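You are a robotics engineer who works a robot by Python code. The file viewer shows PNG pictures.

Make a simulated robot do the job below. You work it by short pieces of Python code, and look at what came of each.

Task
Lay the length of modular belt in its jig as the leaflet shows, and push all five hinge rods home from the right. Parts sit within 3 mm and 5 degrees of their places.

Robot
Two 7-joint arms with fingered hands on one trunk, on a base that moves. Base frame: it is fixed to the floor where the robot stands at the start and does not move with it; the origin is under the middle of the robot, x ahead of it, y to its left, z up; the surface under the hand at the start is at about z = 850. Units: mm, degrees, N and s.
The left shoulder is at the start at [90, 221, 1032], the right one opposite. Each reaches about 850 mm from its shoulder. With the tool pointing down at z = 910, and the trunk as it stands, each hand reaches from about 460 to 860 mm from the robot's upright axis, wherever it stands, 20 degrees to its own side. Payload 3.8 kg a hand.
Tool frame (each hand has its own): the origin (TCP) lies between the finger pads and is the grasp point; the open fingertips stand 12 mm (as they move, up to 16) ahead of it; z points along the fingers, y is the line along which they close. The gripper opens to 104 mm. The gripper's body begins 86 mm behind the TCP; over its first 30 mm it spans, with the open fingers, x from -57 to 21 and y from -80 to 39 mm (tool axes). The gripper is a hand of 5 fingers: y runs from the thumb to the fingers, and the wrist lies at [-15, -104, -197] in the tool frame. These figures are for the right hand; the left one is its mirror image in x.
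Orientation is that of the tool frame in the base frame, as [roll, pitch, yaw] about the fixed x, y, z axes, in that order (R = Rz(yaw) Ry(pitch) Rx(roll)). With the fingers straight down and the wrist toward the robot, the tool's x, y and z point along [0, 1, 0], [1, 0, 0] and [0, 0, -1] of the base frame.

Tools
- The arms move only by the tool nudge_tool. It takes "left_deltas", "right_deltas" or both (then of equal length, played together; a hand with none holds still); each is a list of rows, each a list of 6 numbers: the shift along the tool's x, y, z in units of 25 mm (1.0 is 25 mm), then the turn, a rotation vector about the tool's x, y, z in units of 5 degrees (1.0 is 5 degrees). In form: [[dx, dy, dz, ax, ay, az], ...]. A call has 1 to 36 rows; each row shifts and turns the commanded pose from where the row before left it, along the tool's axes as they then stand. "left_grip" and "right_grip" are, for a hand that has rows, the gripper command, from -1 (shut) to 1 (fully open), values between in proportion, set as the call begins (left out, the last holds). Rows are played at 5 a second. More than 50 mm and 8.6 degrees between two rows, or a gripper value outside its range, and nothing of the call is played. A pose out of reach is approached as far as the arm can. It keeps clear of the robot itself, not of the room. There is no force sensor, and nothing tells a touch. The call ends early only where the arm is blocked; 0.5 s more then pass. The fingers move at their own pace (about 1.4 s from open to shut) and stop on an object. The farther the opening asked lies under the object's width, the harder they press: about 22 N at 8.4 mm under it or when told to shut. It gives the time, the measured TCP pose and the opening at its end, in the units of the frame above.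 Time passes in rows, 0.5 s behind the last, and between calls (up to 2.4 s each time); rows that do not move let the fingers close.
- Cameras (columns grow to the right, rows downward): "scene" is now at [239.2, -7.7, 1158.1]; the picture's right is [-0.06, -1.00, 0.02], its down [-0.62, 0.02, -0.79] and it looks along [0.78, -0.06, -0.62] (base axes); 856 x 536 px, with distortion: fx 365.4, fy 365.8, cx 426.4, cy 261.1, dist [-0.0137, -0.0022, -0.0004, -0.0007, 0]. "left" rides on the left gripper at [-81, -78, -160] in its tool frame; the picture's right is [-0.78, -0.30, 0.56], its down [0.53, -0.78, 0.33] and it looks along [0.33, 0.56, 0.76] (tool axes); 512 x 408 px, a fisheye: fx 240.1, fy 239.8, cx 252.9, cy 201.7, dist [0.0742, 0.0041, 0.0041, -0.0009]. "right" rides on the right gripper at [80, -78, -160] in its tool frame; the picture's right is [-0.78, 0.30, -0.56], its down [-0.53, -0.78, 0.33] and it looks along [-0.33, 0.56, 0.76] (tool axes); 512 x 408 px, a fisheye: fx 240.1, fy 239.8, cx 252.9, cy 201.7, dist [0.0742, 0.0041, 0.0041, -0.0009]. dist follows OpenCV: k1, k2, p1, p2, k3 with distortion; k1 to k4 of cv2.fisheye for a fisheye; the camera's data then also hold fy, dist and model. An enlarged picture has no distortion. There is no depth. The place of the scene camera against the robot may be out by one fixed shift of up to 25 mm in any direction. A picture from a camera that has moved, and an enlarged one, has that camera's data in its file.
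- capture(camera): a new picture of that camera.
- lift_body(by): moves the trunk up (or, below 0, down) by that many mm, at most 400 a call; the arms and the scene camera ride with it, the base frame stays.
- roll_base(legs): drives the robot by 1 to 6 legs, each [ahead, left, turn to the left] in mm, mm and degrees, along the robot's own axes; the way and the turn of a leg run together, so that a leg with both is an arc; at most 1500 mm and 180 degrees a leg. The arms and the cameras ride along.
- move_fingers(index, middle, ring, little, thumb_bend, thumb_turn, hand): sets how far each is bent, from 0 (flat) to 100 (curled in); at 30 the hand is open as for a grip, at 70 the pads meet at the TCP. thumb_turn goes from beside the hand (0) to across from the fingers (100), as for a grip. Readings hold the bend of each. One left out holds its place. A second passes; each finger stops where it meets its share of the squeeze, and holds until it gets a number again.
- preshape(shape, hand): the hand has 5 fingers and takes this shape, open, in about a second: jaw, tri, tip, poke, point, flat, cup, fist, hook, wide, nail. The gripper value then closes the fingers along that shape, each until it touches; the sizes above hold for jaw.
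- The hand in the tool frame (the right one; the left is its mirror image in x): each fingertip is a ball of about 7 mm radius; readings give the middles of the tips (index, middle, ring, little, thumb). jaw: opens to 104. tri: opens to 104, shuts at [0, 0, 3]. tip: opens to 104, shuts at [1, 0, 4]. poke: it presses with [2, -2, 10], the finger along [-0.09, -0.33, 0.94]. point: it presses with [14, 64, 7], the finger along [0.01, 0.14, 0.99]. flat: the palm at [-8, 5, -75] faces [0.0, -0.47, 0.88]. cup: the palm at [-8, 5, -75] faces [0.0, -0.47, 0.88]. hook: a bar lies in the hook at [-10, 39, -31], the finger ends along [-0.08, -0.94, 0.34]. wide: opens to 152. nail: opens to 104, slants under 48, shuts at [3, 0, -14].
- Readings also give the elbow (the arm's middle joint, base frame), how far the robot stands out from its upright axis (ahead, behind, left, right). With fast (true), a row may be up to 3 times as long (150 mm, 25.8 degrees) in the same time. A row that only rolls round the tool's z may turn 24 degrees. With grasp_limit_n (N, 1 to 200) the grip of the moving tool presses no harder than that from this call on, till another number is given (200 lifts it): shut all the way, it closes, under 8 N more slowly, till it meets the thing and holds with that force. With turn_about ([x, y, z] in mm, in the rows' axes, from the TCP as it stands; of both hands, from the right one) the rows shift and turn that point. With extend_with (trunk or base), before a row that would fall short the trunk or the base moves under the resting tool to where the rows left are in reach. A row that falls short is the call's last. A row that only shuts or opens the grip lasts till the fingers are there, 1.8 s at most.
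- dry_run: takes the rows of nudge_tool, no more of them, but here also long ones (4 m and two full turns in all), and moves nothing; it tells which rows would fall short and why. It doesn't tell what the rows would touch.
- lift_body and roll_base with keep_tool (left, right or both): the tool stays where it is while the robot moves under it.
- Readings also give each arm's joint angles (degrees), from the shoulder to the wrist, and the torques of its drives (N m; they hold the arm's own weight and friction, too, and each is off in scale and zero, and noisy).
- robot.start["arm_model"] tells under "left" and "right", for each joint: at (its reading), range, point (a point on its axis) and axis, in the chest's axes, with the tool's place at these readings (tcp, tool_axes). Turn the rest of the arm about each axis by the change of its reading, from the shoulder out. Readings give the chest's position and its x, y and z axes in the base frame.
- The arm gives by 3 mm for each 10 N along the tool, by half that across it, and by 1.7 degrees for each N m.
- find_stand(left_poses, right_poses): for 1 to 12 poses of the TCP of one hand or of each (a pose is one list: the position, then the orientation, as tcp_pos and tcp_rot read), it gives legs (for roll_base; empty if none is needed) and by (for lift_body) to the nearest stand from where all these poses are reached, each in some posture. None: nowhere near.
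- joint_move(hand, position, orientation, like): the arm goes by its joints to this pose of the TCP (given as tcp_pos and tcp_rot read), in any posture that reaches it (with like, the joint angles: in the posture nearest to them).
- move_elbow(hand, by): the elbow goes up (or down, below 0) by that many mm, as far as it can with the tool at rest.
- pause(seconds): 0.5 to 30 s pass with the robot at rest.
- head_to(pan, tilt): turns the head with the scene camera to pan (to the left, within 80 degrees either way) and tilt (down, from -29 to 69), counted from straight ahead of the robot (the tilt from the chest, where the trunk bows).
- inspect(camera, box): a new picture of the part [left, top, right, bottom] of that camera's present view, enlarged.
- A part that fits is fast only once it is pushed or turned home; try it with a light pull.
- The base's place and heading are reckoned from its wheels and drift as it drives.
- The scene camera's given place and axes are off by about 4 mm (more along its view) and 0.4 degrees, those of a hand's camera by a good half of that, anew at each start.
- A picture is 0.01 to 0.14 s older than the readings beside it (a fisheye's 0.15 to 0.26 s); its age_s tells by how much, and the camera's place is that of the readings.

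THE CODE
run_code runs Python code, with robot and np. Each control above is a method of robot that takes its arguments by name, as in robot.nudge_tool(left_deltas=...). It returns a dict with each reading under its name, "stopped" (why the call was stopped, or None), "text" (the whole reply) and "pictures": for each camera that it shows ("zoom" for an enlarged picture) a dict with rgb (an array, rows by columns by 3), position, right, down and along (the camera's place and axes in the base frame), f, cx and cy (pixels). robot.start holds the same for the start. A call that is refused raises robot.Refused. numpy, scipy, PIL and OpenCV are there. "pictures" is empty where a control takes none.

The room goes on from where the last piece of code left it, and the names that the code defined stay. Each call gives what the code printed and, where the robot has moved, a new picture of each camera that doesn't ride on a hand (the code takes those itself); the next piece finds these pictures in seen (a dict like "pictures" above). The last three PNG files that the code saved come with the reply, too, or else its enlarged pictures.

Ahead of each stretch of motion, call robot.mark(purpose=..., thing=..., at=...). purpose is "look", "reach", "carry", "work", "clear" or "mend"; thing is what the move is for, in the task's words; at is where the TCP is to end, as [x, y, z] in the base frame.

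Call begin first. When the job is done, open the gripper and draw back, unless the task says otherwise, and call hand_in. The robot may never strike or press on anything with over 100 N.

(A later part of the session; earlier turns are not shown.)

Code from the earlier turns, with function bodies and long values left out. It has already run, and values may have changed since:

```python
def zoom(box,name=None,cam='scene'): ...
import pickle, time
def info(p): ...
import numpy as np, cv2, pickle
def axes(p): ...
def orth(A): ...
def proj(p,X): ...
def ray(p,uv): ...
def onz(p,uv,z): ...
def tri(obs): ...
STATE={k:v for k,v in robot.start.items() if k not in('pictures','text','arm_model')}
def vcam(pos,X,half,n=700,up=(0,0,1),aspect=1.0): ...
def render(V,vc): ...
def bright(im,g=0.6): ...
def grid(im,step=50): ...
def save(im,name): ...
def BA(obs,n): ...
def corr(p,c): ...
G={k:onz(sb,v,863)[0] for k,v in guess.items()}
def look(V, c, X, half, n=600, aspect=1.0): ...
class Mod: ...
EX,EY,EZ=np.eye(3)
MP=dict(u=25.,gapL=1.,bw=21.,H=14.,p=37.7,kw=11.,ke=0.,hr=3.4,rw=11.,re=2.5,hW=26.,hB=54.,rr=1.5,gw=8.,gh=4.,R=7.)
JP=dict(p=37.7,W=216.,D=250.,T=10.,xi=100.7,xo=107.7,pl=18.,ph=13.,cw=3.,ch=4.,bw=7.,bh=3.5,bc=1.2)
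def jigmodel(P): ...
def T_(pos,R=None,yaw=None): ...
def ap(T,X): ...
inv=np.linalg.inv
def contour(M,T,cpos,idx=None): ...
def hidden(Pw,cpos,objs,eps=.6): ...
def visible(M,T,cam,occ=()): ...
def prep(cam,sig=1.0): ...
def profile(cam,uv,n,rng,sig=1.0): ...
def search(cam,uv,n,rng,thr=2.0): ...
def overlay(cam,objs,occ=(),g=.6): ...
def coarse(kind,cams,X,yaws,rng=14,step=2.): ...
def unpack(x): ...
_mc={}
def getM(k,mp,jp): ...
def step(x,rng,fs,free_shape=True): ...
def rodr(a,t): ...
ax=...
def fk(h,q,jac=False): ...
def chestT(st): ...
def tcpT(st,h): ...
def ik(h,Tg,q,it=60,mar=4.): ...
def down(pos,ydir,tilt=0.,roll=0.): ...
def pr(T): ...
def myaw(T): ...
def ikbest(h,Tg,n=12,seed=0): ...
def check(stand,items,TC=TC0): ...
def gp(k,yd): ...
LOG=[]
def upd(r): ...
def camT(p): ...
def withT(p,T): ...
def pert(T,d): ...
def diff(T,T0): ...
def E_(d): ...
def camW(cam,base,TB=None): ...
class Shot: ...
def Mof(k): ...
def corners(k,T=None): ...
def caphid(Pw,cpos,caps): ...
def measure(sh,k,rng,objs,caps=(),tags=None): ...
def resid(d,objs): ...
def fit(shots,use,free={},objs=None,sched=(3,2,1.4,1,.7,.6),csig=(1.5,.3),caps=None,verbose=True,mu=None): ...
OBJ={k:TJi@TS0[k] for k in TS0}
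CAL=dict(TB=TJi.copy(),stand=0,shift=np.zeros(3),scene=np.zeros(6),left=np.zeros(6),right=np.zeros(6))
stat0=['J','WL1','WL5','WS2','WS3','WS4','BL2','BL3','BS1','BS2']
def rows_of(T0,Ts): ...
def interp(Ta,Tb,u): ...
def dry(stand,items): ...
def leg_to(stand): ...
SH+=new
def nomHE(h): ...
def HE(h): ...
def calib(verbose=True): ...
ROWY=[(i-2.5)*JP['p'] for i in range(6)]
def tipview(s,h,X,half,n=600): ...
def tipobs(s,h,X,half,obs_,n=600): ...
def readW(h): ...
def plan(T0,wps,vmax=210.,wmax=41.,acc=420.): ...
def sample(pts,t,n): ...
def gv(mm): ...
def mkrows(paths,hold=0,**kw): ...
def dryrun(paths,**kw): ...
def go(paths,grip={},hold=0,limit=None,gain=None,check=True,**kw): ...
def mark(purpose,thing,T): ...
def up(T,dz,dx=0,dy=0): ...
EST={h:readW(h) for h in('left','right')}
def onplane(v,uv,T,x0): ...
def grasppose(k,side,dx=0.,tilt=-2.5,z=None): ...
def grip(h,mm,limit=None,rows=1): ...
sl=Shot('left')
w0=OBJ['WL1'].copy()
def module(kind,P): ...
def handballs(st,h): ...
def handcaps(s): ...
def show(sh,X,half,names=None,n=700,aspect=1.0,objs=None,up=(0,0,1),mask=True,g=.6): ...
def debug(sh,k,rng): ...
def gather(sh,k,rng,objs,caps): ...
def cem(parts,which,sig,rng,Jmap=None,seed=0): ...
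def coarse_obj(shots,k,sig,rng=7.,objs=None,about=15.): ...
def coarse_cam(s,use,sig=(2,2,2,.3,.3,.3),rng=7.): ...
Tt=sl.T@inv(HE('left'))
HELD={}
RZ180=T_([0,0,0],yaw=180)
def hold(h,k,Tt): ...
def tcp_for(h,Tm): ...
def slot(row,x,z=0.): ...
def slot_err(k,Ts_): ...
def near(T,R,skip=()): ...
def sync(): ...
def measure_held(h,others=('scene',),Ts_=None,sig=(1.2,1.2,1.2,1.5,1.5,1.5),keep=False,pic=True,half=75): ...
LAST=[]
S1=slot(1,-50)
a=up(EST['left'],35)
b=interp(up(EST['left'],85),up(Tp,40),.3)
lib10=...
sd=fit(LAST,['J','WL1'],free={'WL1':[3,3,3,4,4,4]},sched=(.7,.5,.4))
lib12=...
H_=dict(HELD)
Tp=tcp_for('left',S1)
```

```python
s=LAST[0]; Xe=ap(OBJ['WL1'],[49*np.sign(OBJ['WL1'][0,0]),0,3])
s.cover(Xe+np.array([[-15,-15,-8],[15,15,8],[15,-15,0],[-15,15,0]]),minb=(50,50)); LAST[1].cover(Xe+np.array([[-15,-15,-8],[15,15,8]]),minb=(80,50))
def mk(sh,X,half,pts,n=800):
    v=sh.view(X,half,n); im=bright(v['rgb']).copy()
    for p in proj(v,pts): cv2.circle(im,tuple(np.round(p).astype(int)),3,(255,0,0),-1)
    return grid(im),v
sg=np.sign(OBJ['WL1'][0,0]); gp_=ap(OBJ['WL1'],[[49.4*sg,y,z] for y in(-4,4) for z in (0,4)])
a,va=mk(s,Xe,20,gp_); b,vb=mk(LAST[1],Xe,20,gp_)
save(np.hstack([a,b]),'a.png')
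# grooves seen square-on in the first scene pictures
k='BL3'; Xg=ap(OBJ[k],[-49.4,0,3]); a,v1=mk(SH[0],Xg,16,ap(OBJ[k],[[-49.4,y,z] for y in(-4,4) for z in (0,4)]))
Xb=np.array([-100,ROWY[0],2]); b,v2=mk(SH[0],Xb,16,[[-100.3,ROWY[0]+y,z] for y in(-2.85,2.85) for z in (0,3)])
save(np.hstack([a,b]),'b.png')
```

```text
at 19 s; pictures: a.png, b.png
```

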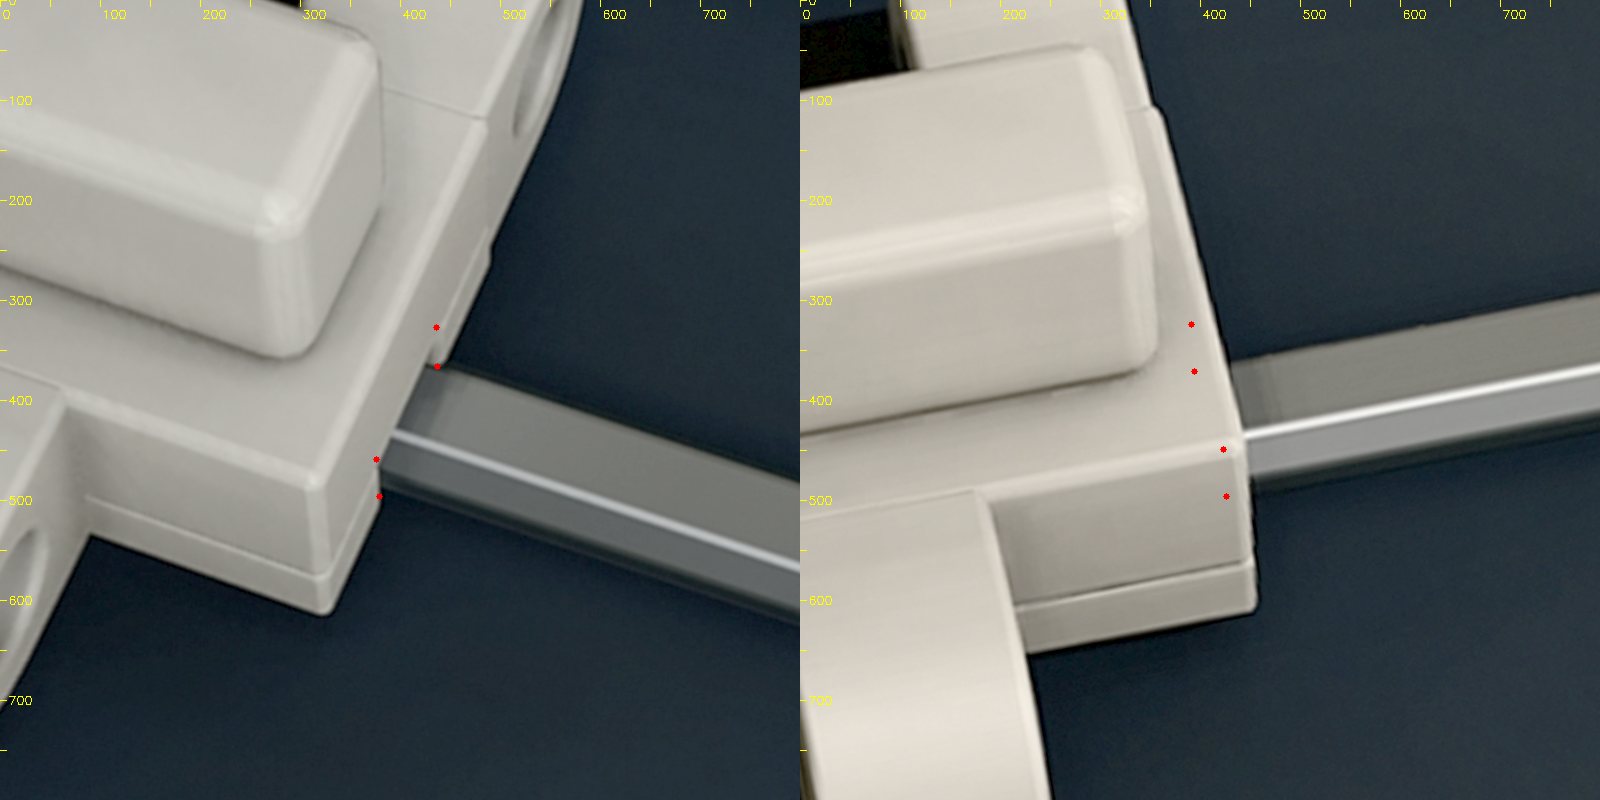

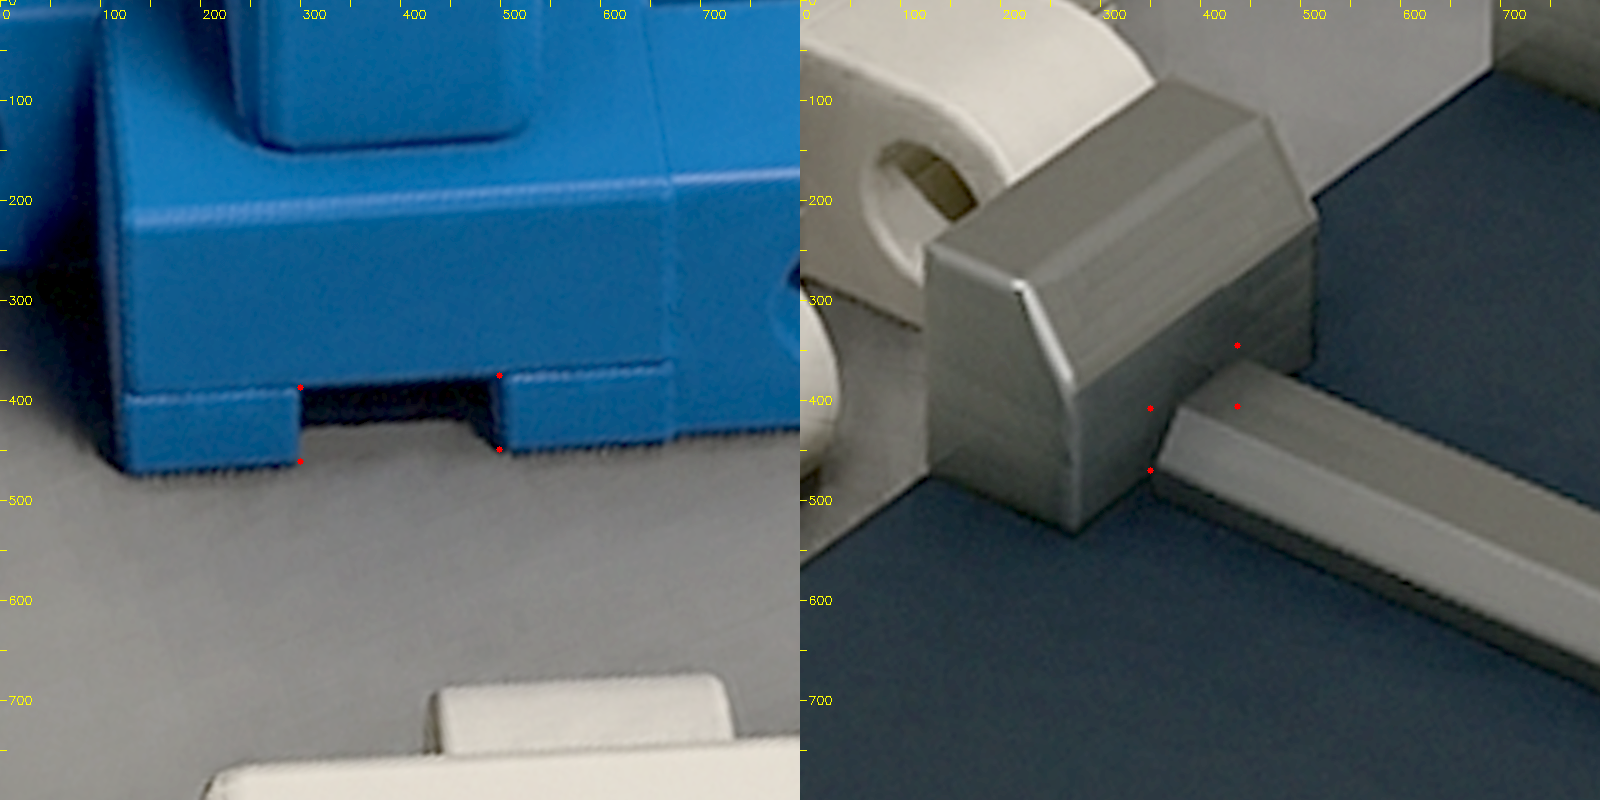

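```python
lib13=r'''
def jigmodel(P):
    M=Mod(); w=P['W']/2; d=P['D']/2; T=P['T']; M.box([-w,-d,-T],[w,d,0]); l=P['pl']/2; ph=P['ph']
    for s in (1,-1):
        M.cur=0
        M.edge([-w,s*d,0],[w,s*d,0],EZ,s*EY,1.2,36,m=.03,k=0); M.edge([s*w,-d,0],[s*w,d,0],EZ,s*EX,1.2,60,m=.03,k=0)
        M.edge([-w,s*d,-T],[w,s*d,-T],-EZ,s*EY,1.2,20,m=.03,k=0); M.edge([s*w,-d,-T],[s*w,d,-T],-EZ,s*EX,1.2,24,m=.03,k=0)
        for s2 in (1,-1): M.edge([s*w,s2*d,-T],[s*w,s2*d,0],s*EX,s2*EY,1.2,3,m=.25,k=0)
    for i in range(6):
        y=(i-2.5)*P['p']; b=P['bw']/2; bh=P['bh']; bt=P['bt']/2; bv=P['bv']; xi=P['xi']
        M.box([-xi,y-bt+.3,0],[xi,y+bt-.3,bh-.1])
        for s in (1,-1):
            M.cur=1; nc=np.array([0,s*(bh-bv),b-bt]); nc/=np.linalg.norm(nc)
            M.edge([-xi,y+s*bt,bh],[xi,y+s*bt,bh],EZ,nc,.3,20,m=.03,k=0)
            M.edge([-xi,y+s*b,bv],[xi,y+s*b,bv],nc,s*EY,.3,20,m=.03,k=1)
            M.cur=2
            xo=P['xo']; prof=np.array([[xi,0],[xi,ph-P['ch']],[xi+P['cw'],ph],[xo,ph],[xo,0]]); prof[:,0]*=s
            Ns=[]
            for j in range(4):
                e=prof[j+1]-prof[j]; nn=np.array([-e[1],0,e[0]])*s; Ns.append(nn/np.linalg.norm(nn))
            P3=lambda j,yy:np.array([prof[j,0],yy,prof[j,1]])
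            M.sol.append((np.r_[Ns,[EY,-EY,-EZ]],np.r_[[Ns[j]@P3(j,0)-.1 for j in range(4)],y+l,-y+l,0]))
            for j in range(1,4): M.edge(P3(j,y-l),P3(j,y+l),Ns[j-1],Ns[j],.5,7,k=0)
            for s2 in (1,-1):
                M.edge(P3(0,y+s2*4),P3(0,y+s2*l),Ns[0],Ns[0],0,2,k=2,m=.25)
                for j in range(4): M.edge(P3(j,y+s2*l),P3(j+1,y+s2*l),Ns[j],s2*EY,.5,3 if j in(0,3) else 2,k=0,m=.25)
                M.edge(P3(0,y+s2*l),P3(4,y+s2*l),s2*EY,s2*EY,0,3,k=2,m=.25)
    return M.done()
def shapefit(groups,mk,jk,statics,sched=(.7,.5,.4)):
    """groups: list of (shots, names used, {name: pose of this moment}). statics: names with x,y,yaw free."""
    shots=[s for g in groups for s in g[0]]; own=[(gi,k) for gi,g in enumerate(groups) for k in g[2]]
    ns=len(mk)+len(jk); n=6*len(shots)+6*len(statics)+6*len(own)+ns; p0=np.r_[[MP[k] for k in mk],[JP[k] for k in jk]]
    sg=np.r_[np.tile([3,3,3,.4,.4,.4],len(shots)),np.tile([1,1,.2,.01,.01,.5],len(statics)),np.tile([2,2,2,2,2,2],len(own)),np.full(ns,.7)]
    for rng in sched:
        Hs=np.zeros((n,n)); b=np.zeros(n); rows=[]
        for gi,(ss_,use,ow) in enumerate(groups):
            objs=dict(OBJ); objs.update(ow)
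            for s in ss_:
                cs=handcaps(s)
                for k in use:
                    for d in measure(s,k,rng,objs,cs):
                        r,Jc,Jo=resid(d,objs); i=6*shots.index(s); cols=list(range(i,i+6)); J=Jc
                        if k in ow: i=6*(len(shots)+len(statics)+own.index((gi,k))); cols+=list(range(i,i+6)); J=np.c_[J,Jo]
                        elif k in statics: i=6*(len(shots)+statics.index(k)); cols+=list(range(i,i+6)); J=np.c_[J,Jo]
                        D,ks,o=(JP,jk,len(mk)) if k=='J' else (MP,mk,0)
                        for j,kk in enumerate(ks):
                            v=D[kk]; D[kk]=v+.01; J=np.c_[J,(resid(d,objs)[0]-r)/.01]; D[kk]=v; cols.append(n-ns+o+j)
                        rows.append((r,J,cols,d))
        dx=np.zeros(n); e=np.zeros(n); e[n-ns:]=np.r_[[MP[k] for k in mk],[JP[k] for k in jk]]-p0
        for it in range(6):
            Hs=np.zeros((n,n)); b=np.zeros(n); al=[]
            for r,J,cols,d in rows:
                rr=r+J@dx[cols]; w=d['w']**2/(1+(rr/max(rng*d['ppm']*.3,.8))**2)/np.hypot(1.2,.2*d['ppm'])**2
                Hs[np.ix_(cols,cols)]+=J.T@(J*w[:,None]); b[cols]-=J.T@(w*r); al.append(abs(rr)/d['ppm'])
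            dx=np.linalg.solve(Hs+np.diag(1/sg**2),b-e/sg**2)
        print(len(np.concatenate(al)),np.median(np.concatenate(al)))
        for i,s in enumerate(shots): s.T=pert(s.T,dx[6*i:6*i+6]); s.H=Hs[6*i:6*i+6,6*i:6*i+6]
        for i,k in enumerate(statics): OBJ[k]=pert(OBJ[k],dx[6*(len(shots)+i):][:6])
        for i,(gi,k) in enumerate(own): groups[gi][2][k]=pert(groups[gi][2][k],dx[6*(len(shots)+len(statics)+i):][:6])
        for j,kk in enumerate(mk): MP[kk]+=dx[n-ns+j]
        for j,kk in enumerate(jk): JP[kk]+=dx[n-ns+len(mk)+j]
    print({k:round(float(v),2) for k,v in MP.items()}); print({k:round(float(v),2) for k,v in JP.items()})
'''
exec(lib13); JP.update(bw=6.8,bt=4.2,bv=1.2,bh=3.3); _mc.clear()
stat=[k for k in G if k not in('WL1','WL6')]
Tw_now=OBJ['WL1'].copy()
grp=[([SH[0],SH[1],SH[2],SH[6],SH[7],SH[8]],['J','WL1']+stat,{'WL1':w0.copy()}),(list(LAST),['J','WL1','BL3','WS4','BL1'],{'WL1':Tw_now.copy()})]
t0=time.time(); o0={k:OBJ[k].copy() for k in OBJ}
shapefit(grp,['u','gapL','bw','H','kw','hr','rw','re','hW','hB'],['W','D','T','xi','xo','pl','ph','cw','ch','bw','bh','bt','bv'],stat,sched=(.9,.7,.5,.4)); print(time.time()-t0)
OBJ['WL1']=grp[1][2]['WL1']; print(slot_err('WL1',S1)); print(np.array([diff(OBJ[k],o0[k]) for k in stat]).mean(0))
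save(np.hstack([show(q,Xe+[10,10,0],35,n=900) for q in LAST]),'a.png')
```

```text
23115 0.12015486502298516
23076 0.11747892479761761
23064 0.11675680956456175
23068 0.11670362620210245
{'u': 25.0, 'gapL': 1.16, 'bw': 22.59, 'H': 13.58, 'p': 38.0, 'kw': 11.24, 'ke': 0.0, 'hr': 3.91, 'rw': 11.61, 're': 2.94, 'hW': 26.52, 'hB': 49.49, 'rr': 1.51, 'gw': 8.03, 'gh': 4.01, 'R': 7.02}
{'p': 38.0, 'W': 217.36, 'D': 251.28, 'T': 10.05, 'xi': 100.4, 'xo': 107.93, 'pl': 16.15, 'ph': 11.17, 'cw': 2.39, 'ch': 3.86, 'bw': 6.06, 'bh': 3.33, 'bc': 1.2, 'bt': 4.91, 'bv': 0.9}
45.18369913101196
[ 0.05 -0.87  2.61 -1.65 -2.03 -1.63]
[-0.09  0.02  0.41  0.    0.   -0.02]
at 19 s; pictures: a.png
```

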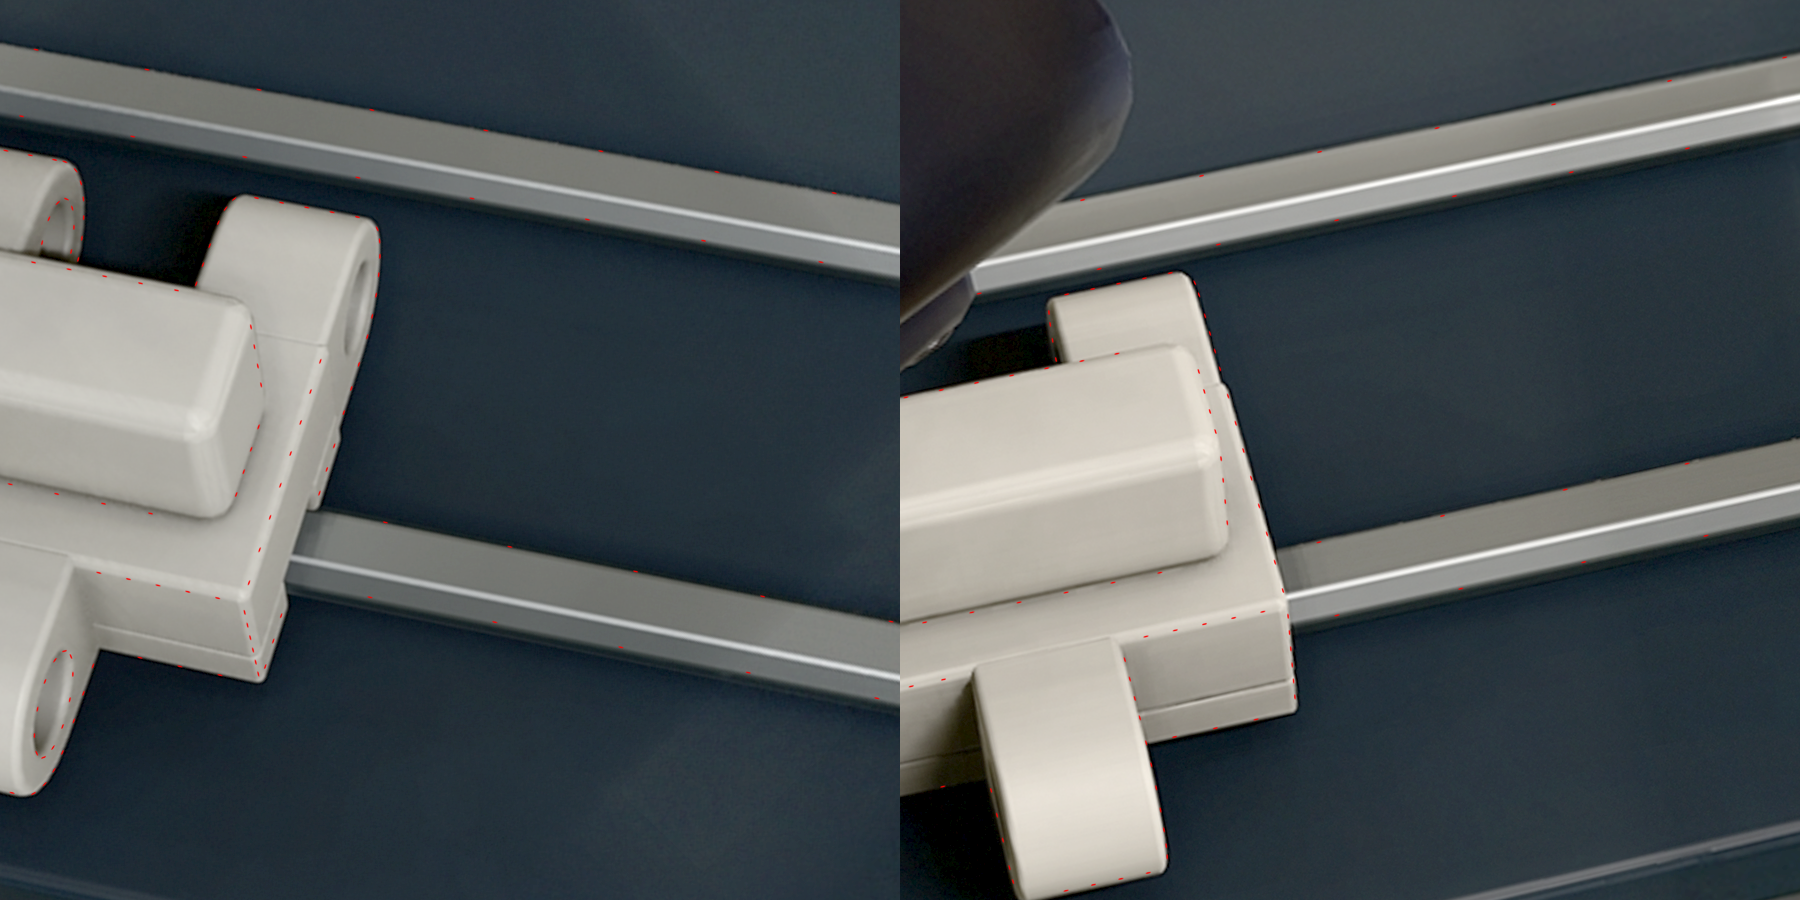

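```python
import matplotlib; matplotlib.use('Agg'); import matplotlib.pyplot as plt
def barprof(s,row,x0,x1):
    ys=np.arange(-7,7.01,.05); xs=np.linspace(x0,x1,40); acc=[]
    for c in s.cams():
        P=np.array([[x_,ROWY[row-1]+y,0] for x_ in xs for y in ys]); uv=proj(c,P).astype(np.float32).reshape(len(xs),len(ys),2); H,W=c['rgb'].shape[:2]
        ok=(uv[...,0].min(1)>2)&(uv[...,0].max(1)<W-3)&(uv[...,1].min(1)>2)&(uv[...,1].max(1)<H-3)
        if ok.sum()>3: acc.append((c['f']*ok.sum(),cv2.remap(c['rgb'].mean(2).astype(np.float32),uv[ok][...,0],uv[ok][...,1],cv2.INTER_CUBIC).mean(0)))
    if not acc: return None
    o=s.T[:3,3]; return ys,max(acc,key=lambda a:a[0])[1],(ROWY[row-1]-o[1])/o[2]
fig,ax=plt.subplots(4,3,figsize=(18,14)); ax=ax.ravel()
cases=[(SH[0],2,-20,20),(SH[0],6,-20,20),(SH[6],1,-20,20),(SH[7],1,-80,-40),(SH[7],3,-80,-40),(SH[7],6,-80,-40),(SH[8],1,40,80),(SH[8],6,40,80),(sl,1,-80,-50),(LAST[0],1,10,40),(LAST[0],2,10,40),(LAST[0],4,30,70)]
for a,(s,row,x0,x1) in zip(ax,cases):
    p=barprof(s,row,x0,x1)
    if p: a.plot(p[0],p[1]); a.set_title('%s row %d slope %.3f'%(s.cam,row,p[2])); a.set_xticks(np.arange(-7,8)); a.grid()
plt.tight_layout(); plt.savefig('a.png',dpi=90); plt.close()
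```

```text
Traceback (most recent call last):
  File "code42", line 1, in <module>
    import matplotlib; matplotlib.use('Agg'); import matplotlib.pyplot as plt
    ^^^^^^^^^^^^^^^^^
ModuleNotFoundError: No module named 'matplotlib'
at 19 s; pictures: none, as the robot has not moved
```

View /workdir/runs/start0/a.png

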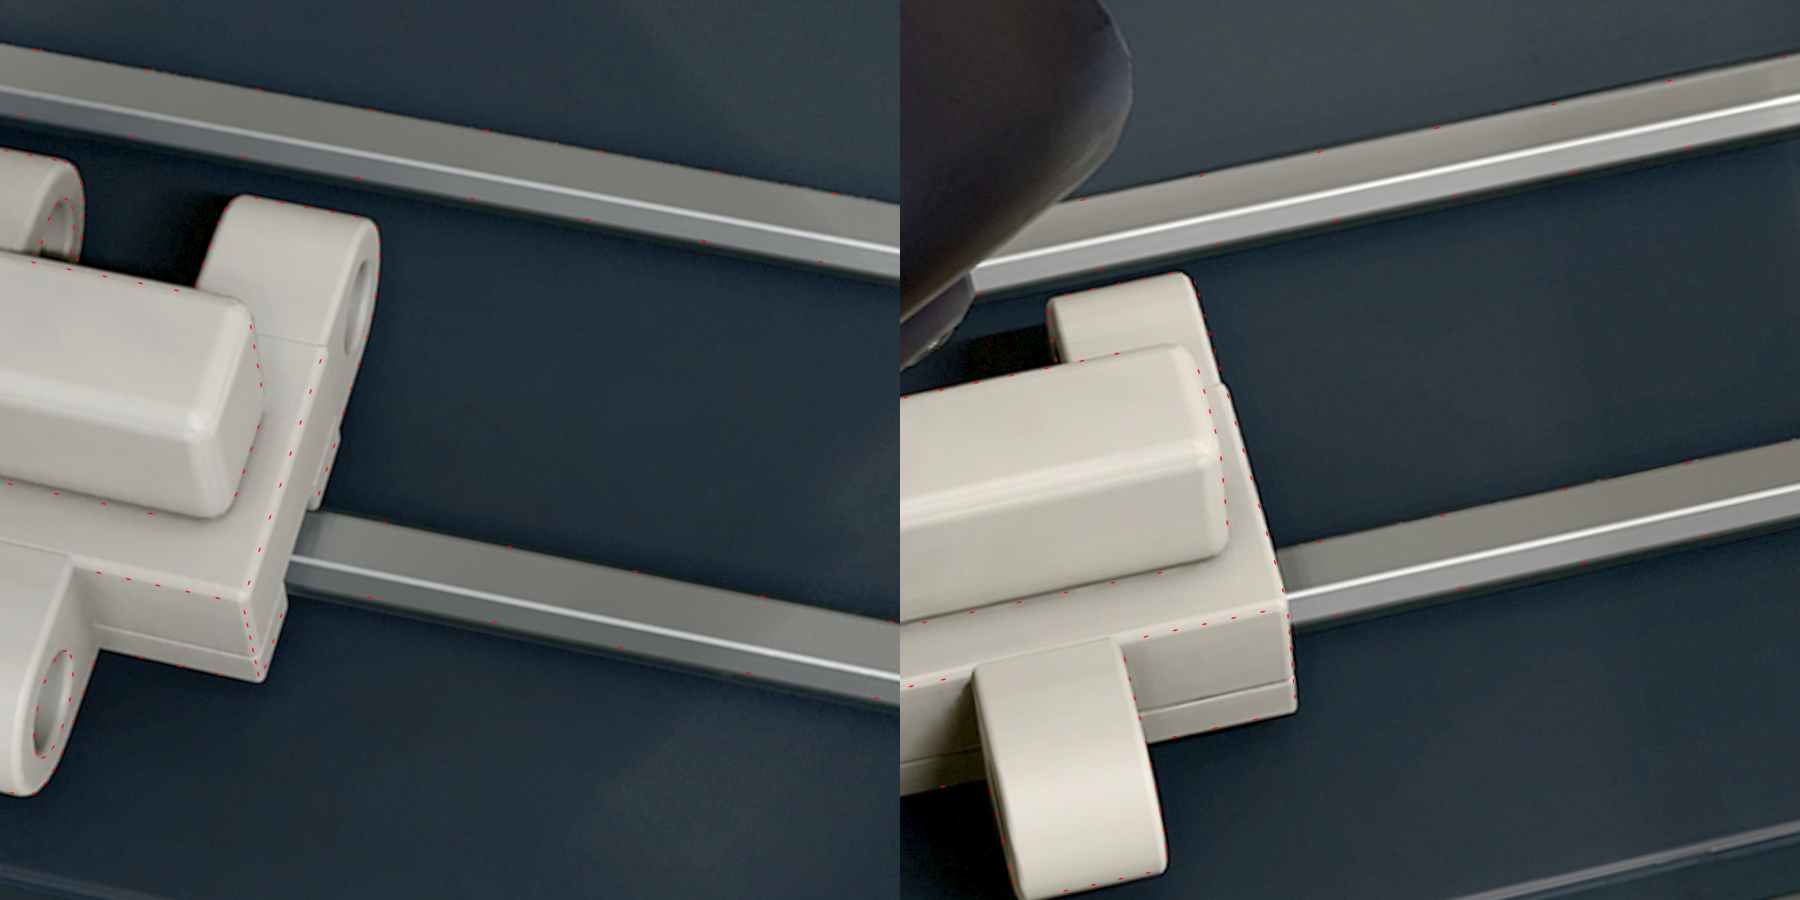

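```python
def barprof(s,row,x0,x1):
    ys=np.arange(-7,9.01,.05); xs=np.linspace(x0,x1,40); acc=[]
    for c in s.cams():
        P=np.array([[x_,ROWY[row-1]+y,0] for x_ in xs for y in ys]); uv=proj(c,P).astype(np.float32).reshape(len(xs),len(ys),2); H,W=c['rgb'].shape[:2]
        ok=(uv[...,0].min(1)>2)&(uv[...,0].max(1)<W-3)&(uv[...,1].min(1)>2)&(uv[...,1].max(1)<H-3)
        if ok.sum()>3: acc.append((c['f']*ok.sum(),cv2.remap(c['rgb'].mean(2).astype(np.float32),np.ascontiguousarray(uv[ok][...,0]),np.ascontiguousarray(uv[ok][...,1]),cv2.INTER_CUBIC).mean(0)))
    if not acc: return None
    o=s.T[:3,3]; return ys,max(acc,key=lambda a:a[0])[1],(ROWY[row-1]-o[1])/o[2]
cases=[(SH[0],2,-20,20),(SH[0],6,-20,20),(SH[6],1,-20,20),(SH[7],1,-80,-40),(SH[7],3,-80,-40),(SH[7],6,-80,-40),(SH[8],1,40,80),(SH[8],6,40,80),(sl,1,-80,-50),(LAST[0],1,10,40),(LAST[0],2,10,40),(LAST[0],4,30,70)]
ims=[]
for s,row,x0,x1 in cases:
    p=barprof(s,row,x0,x1); im=np.full((320,640,3),255,np.uint8)
    for y in range(-7,10): cv2.line(im,((y+7)*40,0),((y+7)*40,320),(200,200,200) if y else (0,0,255),1); cv2.putText(im,str(y),((y+7)*40+2,315),0,.4,(0,0,0),1)
    if p:
        v=np.sqrt(p[1].clip(0)); cv2.polylines(im,[np.c_[(p[0]+7)*40,300-v/v.max()*270].astype(np.int32)],False,(0,0,0),2); cv2.putText(im,'%s row %d slope %.3f'%(s.cam,row,p[2]),(5,20),0,.6,(200,0,0),2)
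    ims.append(im)
save(np.vstack([np.hstack(ims[i:i+3]) for i in range(0,12,3)]),'e.png')
```

```text
at 19 s; pictures: e.png
```

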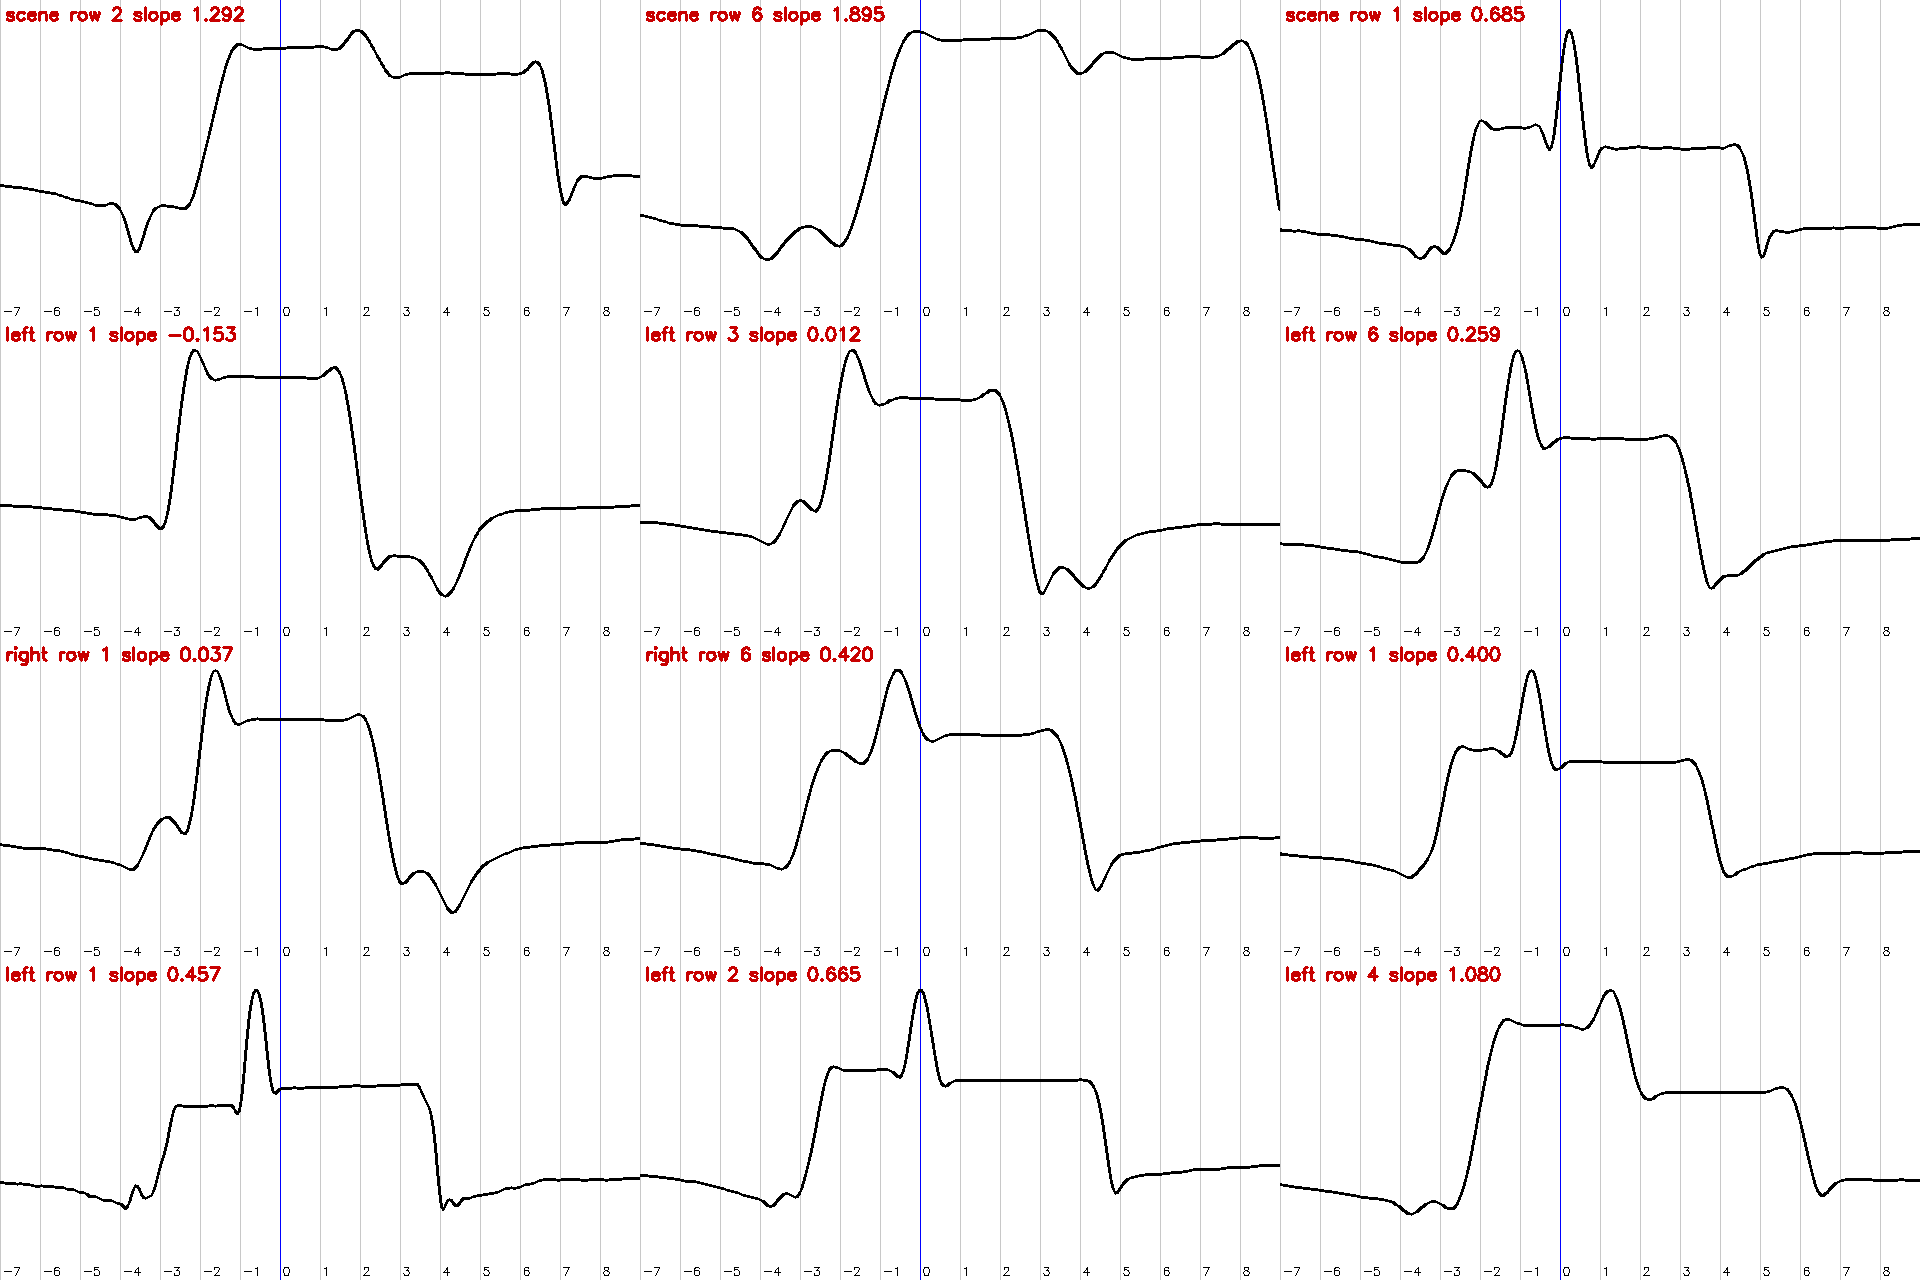

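```python
lib13=lib13.replace("""            M.edge([-xi,y+s*bt,bh],[xi,y+s*bt,bh],EZ,nc,.3,20,m=.03,k=0)
            M.edge([-xi,y+s*b,bv],[xi,y+s*b,bv],nc,s*EY,.3,20,m=.03,k=1)""","""            if s>0: M.edge([-xi,y+s*bt,bh],[xi,y+s*bt,bh],EZ,nc,.2,20,m=.03,k=1)
            else: M.edge([-xi,y+s*b,bv],[xi,y+s*b,bv],s*EY,s*EY,0,20,m=.03,k=2)""")
exec(lib13); JP.update(bw=7.3,bt=4.6,bv=1.35,bh=3.4); _mc.clear()
shapefit(grp,['u','gapL','bw','H','kw','hr','rw','re','hW','hB'],['W','D','T','xi','xo','pl','ph','cw','ch','bw','bh','bt','bv'],stat,sched=(.6,.5,.4))
OBJ['WL1']=grp[1][2]['WL1']; print(slot_err('WL1',S1)); ZW=np.mean([OBJ[k][2,3] for k in stat]); print(ZW)
OBJ['WL6'][2,3]=ZW
for s in (SH[3],SH[4],SH[5]): 
    o=dict(OBJ); o['WL1']=grp[0][2]['WL1']; fit([s],stat0,objs=o,sched=(.9,.6),verbose=False)
SH[:]=SH[:9]; calib()
mark('mend','long white module, row 1 left',Tp)
EST['left']=up(Tp,-.2)
T1=pert(EST['left'],np.array([0,1.2,1.0,0,0,1.0]))
go({'left':[(T1,8)]},hold=1)
HELD['left']=('WL1',inv(T1)@slot(1,-50,1.)@(np.eye(4) if OBJ['WL1'][0,0]>0 else RZ180))
measure_held('left',Ts_=S1)
```

```text
22917 0.10769255717135716
22914 0.10689408097108026
22916 0.10669637755272346
{'u': 25.01, 'gapL': 1.16, 'bw': 22.59, 'H': 13.59, 'p': 38.0, 'kw': 11.24, 'ke': 0.0, 'hr': 3.91, 'rw': 11.61, 're': 2.94, 'hW': 26.53, 'hB': 49.5, 'rr': 1.51, 'gw': 8.03, 'gh': 4.01, 'R': 7.02}
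{'p': 38.0, 'W': 217.55, 'D': 251.63, 'T': 9.81, 'xi': 100.45, 'xo': 108.0, 'pl': 16.07, 'ph': 11.31, 'cw': 2.44, 'ch': 3.87, 'bw': 7.06, 'bh': 3.56, 'bc': 1.2, 'bt': 4.5, 'bv': 1.51}
[ 0.01 -1.05  2.88 -1.67 -2.05 -1.64]
-44.826763226956466
scale %: 0.03 +- 0.08 z -895.754594195181 0.4323664470342117
left [3.97 3.38 3.88 0.13 0.19 0.08] [0.4  0.39 0.61 0.06 0.05 0.08]
right [ 0.08  0.48 -1.22 -0.29  0.29  0.14] [0.47 0.41 0.7  0.06 0.05 0.08]
scene [-1.83 -0.84 -0.6   0.19 -0.24 -0.38] [ 12.35   3.45 -10.88]
left rows 8 at [-48.7 -92.6  27. ] err [-0.1   0.66  1.57 -0.84  0.44 -0.06] gap 5.4 elbow [-349. -261.   72.]
l/J:394,0.05 l/BL3:298,0.11 l/WS4:97,0.13 l/WL1:206,0.07 s/J:199,0.06 s/BL1:301,0.07 s/BL3:176,0.08 s/WS4:205,0.08 s/WL1:171,0.08
 cam left [ 0.52  0.86  1.09 -0.36  0.24 -0.07]
 cam scene [-0.1   0.37 -0.34  0.02  0.03  0.  ]
scores 0.32 0.35 tcp vision-est [-0.28 -0.1   0.68 -0.66  0.34 -0.07] 
 slip in hand [-0.14  0.65 -0.01  1.59 -0.61 -0.14] sd [0.07 0.09 0.15 0.19 0.14 0.07]
 module - slot [-0.3   0.25  1.74 -2.25 -0.25  0.05]
at 20 s; pictures: scene, p5.png
```

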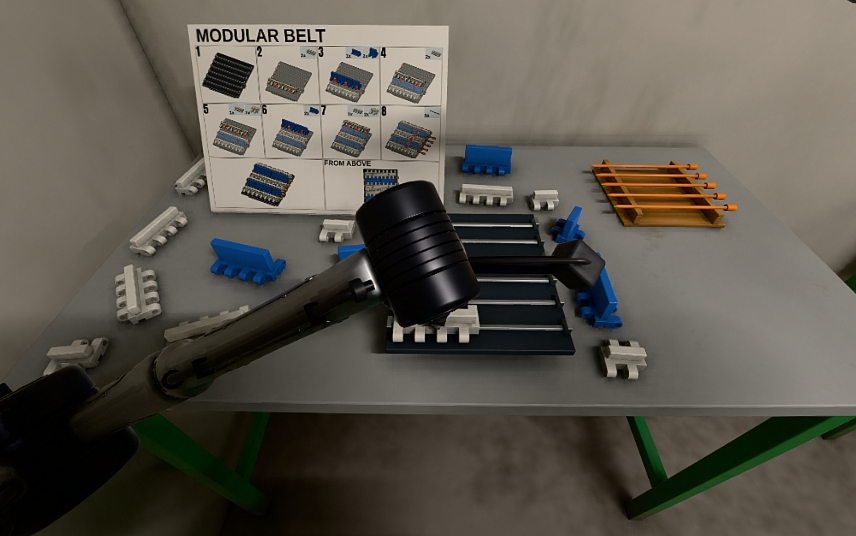

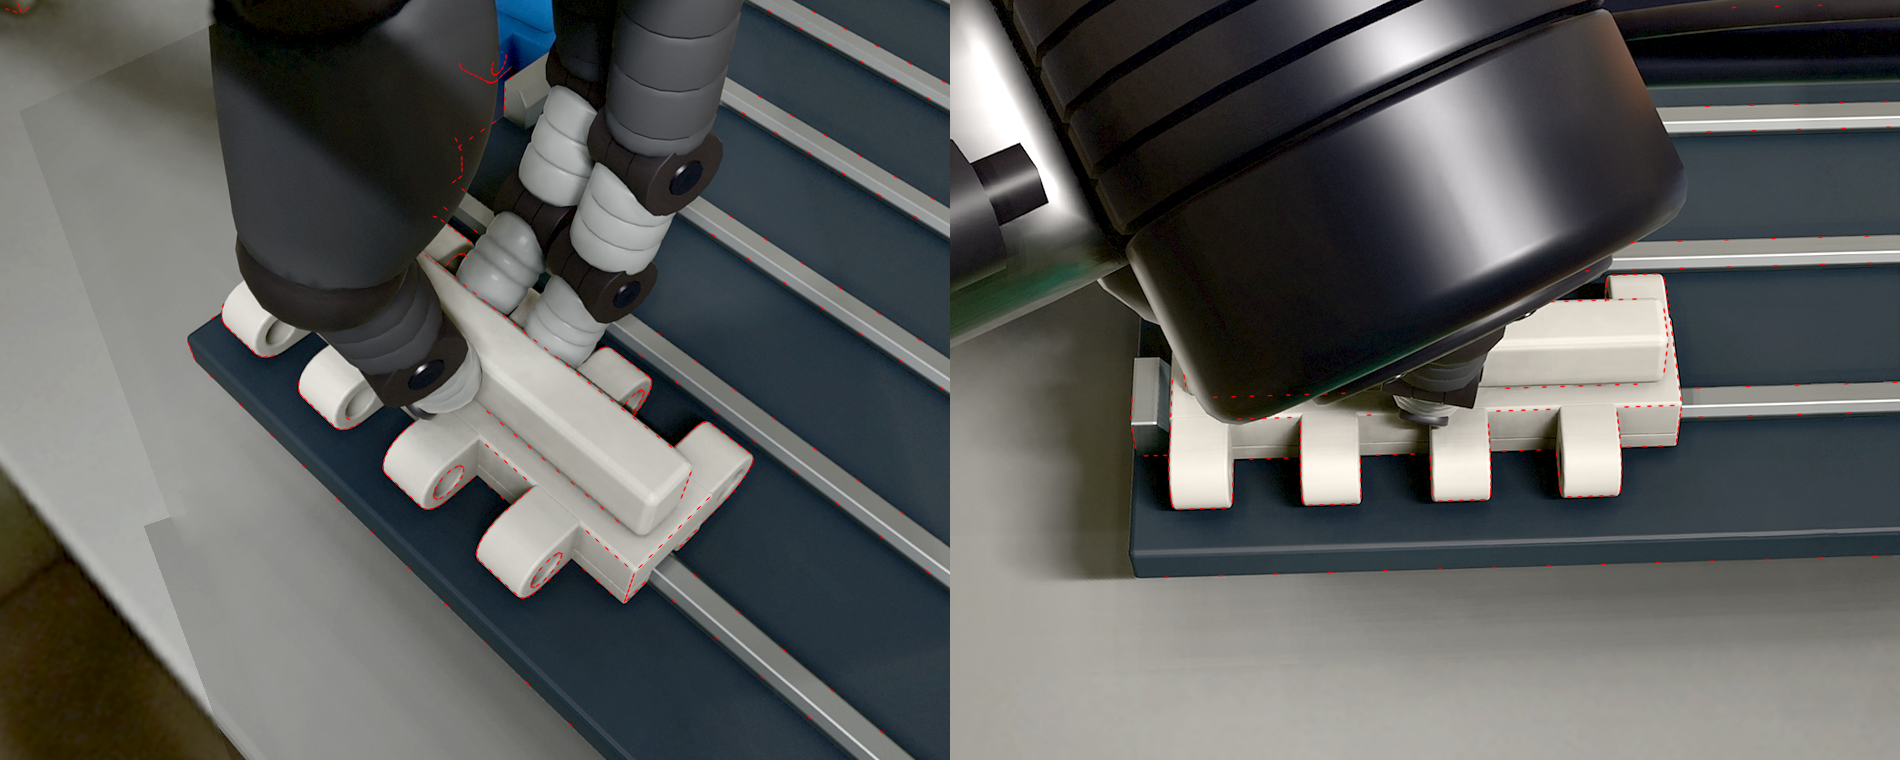

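```python
lib14=r'''
def release(h,paths,open_to=26,wait=2,**kw):
    """open the fingers, wait a moment, then follow the path, all in one call"""
    k=HELD.pop(h)[0]
    S=mkrows(paths,**kw); n_,tx=dryrun(paths,**{a:b for a,b in kw.items() if a!='hold'})
    if 'every row is in reach' not in tx: raise RuntimeError(tx)
    return k
def go(paths,grip={},hold=0,limit=None,gain=None,check=True,wait={},**kw):
    S={}
    for h,w in paths.items():
        if not w: S[h]=[EST[h]]; continue
        pts,t=plan(EST[h],w,**kw); S[h]=[EST[h]]*wait.get(h,0)+sample(pts,t,max(1,int(np.ceil(t[-1]/.2))))
    n=max(len(v) for v in S.values())+hold; S={h:v+[v[-1]]*(n-len(v)) for h,v in S.items()}
    if check:
        D={h:(v if n<=36 else v[1::2]+[v[-1]]) for h,v in S.items()}
        tx=robot.dry_run(**{h+'_deltas':rows_of(EST[h],v) for h,v in D.items()})['text'].split('\n')[0]
        if 'every row is in reach' not in tx: raise RuntimeError(tx)
    for a in range(0,n,36):
        args={h+'_deltas':rows_of(EST[h],v[a:a+36]) for h,v in S.items()}
        for h,g in grip.items(): args[h+'_grip']=gv(g)
        if limit: args['grasp_limit_n']=limit
        far={h:np.linalg.norm(diff(v[a:a+36][-1],EST[h])*[1,1,1,4,4,4]) for h,v in S.items()}
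        r=upd(robot.nudge_tool(**args))
        for h,v in S.items():
            EST[h]=v[a:a+36][-1].copy(); e=diff(readW(h),EST[h]); g=(.5 if far[h]>80 else 0.) if gain is None else gain
            if r['stopped']: g=1.
            print('%s rows %d at %s err %s gap %.1f elbow %s'%(h,n,np.round(EST[h][:3,3],1),e,STATE[h+'_finger_gap'],np.round(ap(CAL['TB'],STATE[h+'_elbow']))))
            EST[h]=pert(EST[h],e*g)
        if r['stopped']: raise RuntimeError('stopped')
    return r
SLOT={}
def seats(names,shots=None,refs=(),pic=True,X=None,half=70,sig=(1,1,1,1.5,1.5,1)):
    """measure modules that lie in the jig"""
    if shots is None:
        s=Shot('scene'); s.cover(corners('J'),tile=(150,94))
        for j in refs: s.cover(corners(j))
        coarse_cam(s,['J']+list(refs),sig=(.7,.7,.7,.1,.1,.1)); fit([s],['J']+list(refs),sched=(1,.7),verbose=False); shots=[s]
    for k in names: coarse_obj(shots,k,sig)
    sd=fit(shots,['J']+list(refs)+list(SLOT),free={k:[2,2,2,2,2,2] for k in names},sched=(.8,.6,.4))
    for k in names: print(' seat',k,slot_err(k,SLOT[k]),'sd',sd[k])
    if pic:
        X=np.mean([OBJ[k][:3,3] for k in names],0)+[0,0,12] if X is None else X
        save(np.hstack([show(q,X,half,n=700,aspect=2 if len(shots)==1 else 1.3) for q in shots]),'s%d.png'%(len(LOG)%7))
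    return shots
def look_pick(h,k,Tg,refs=None,pic=True):
    """at the grasp pose: where is the hand against the module?"""
    s=Shot(h); s.cover(corners(k)); refs=[j for j in near(OBJ[k],190,skip=[k]) if j not in SLOT] if refs is None else refs
    for j in refs: s.cover(corners(j),tile=(135,135))
    c=coarse_cam(s,[k]+refs); fit([s],[k]+refs,sched=(1,.7,.5,.4))
    Tt=s.T@inv(HE(h)); print(' score %.2f'%c[1],'tcp vision-est',diff(Tt,EST[h]),'tcp-grasp',diff(Tt,Tg)); EST[h]=Tt; LAST[:]=[s]
    if pic: save(show(s,OBJ[k][:3,3]+[0,0,20],62,n=600,aspect=1.3),'g%d.png'%(len(LOG)%7))
    return s
'''
exec(lib14)
mark('carry','long white module, row 1 left',up(EST['left'],-1.3))
go({'left':[(up(EST['left'],-1.3,dy=-.4),10)]})
Tg=grasppose('WL2',90); del HELD['left']; SLOT['WL1']=S1; OBJ['WL1']=S1.copy()
mark('reach','second long white module for row 1',Tg)
go({'left':[(up(EST['left'],38),120,22),(up(Tg,62),None,40),(up(Tg,14),None,4),(Tg,45)]},grip={'left':28},wait={'left':2},hold=1)
s=look_pick('left','WL2',Tg); SH.append(s)
seats(['WL1'],refs=['WS4','BS1'])
```

```text
left rows 2 at [-49.  -93.1  26.4] err [ 0.22  1.08  1.69  0.01 -0.1  -0.09] gap 5.4 elbow [-352. -261.   72.]
left rows 16 at [-344.8  -79.4  -19. ] err [ 0.63  0.65 -0.68  0.17 -0.15 -0.04] gap 27.8 elbow [-541. -431.  152.]
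l/WL2:214,0.10 l/WL3:4,0.12 l/WS1:55,0.12 l/BL1:303,0.06
 cam left [0.4  0.62 2.31 0.16 0.13 0.09]
 score 0.21 tcp vision-est [-0.6   0.88  1.72  0.22  0.02 -0.04] tcp-grasp [-0.29  1.2   1.38  0.31 -0.05 -0.06]
s/J:516,0.05 s/WS4:204,0.08 s/BS1:151,0.09 s/WL1:267,0.07
 cam scene [-0.14  0.39 -0.08  0.    0.03  0.  ]
 seat WL1 [-0.39  0.42  0.35  0.75  0.23  0.17] sd [0.07 0.22 0.3  0.22 0.18 0.11]
at 25 s; pictures: scene, g0.png, s0.png
```

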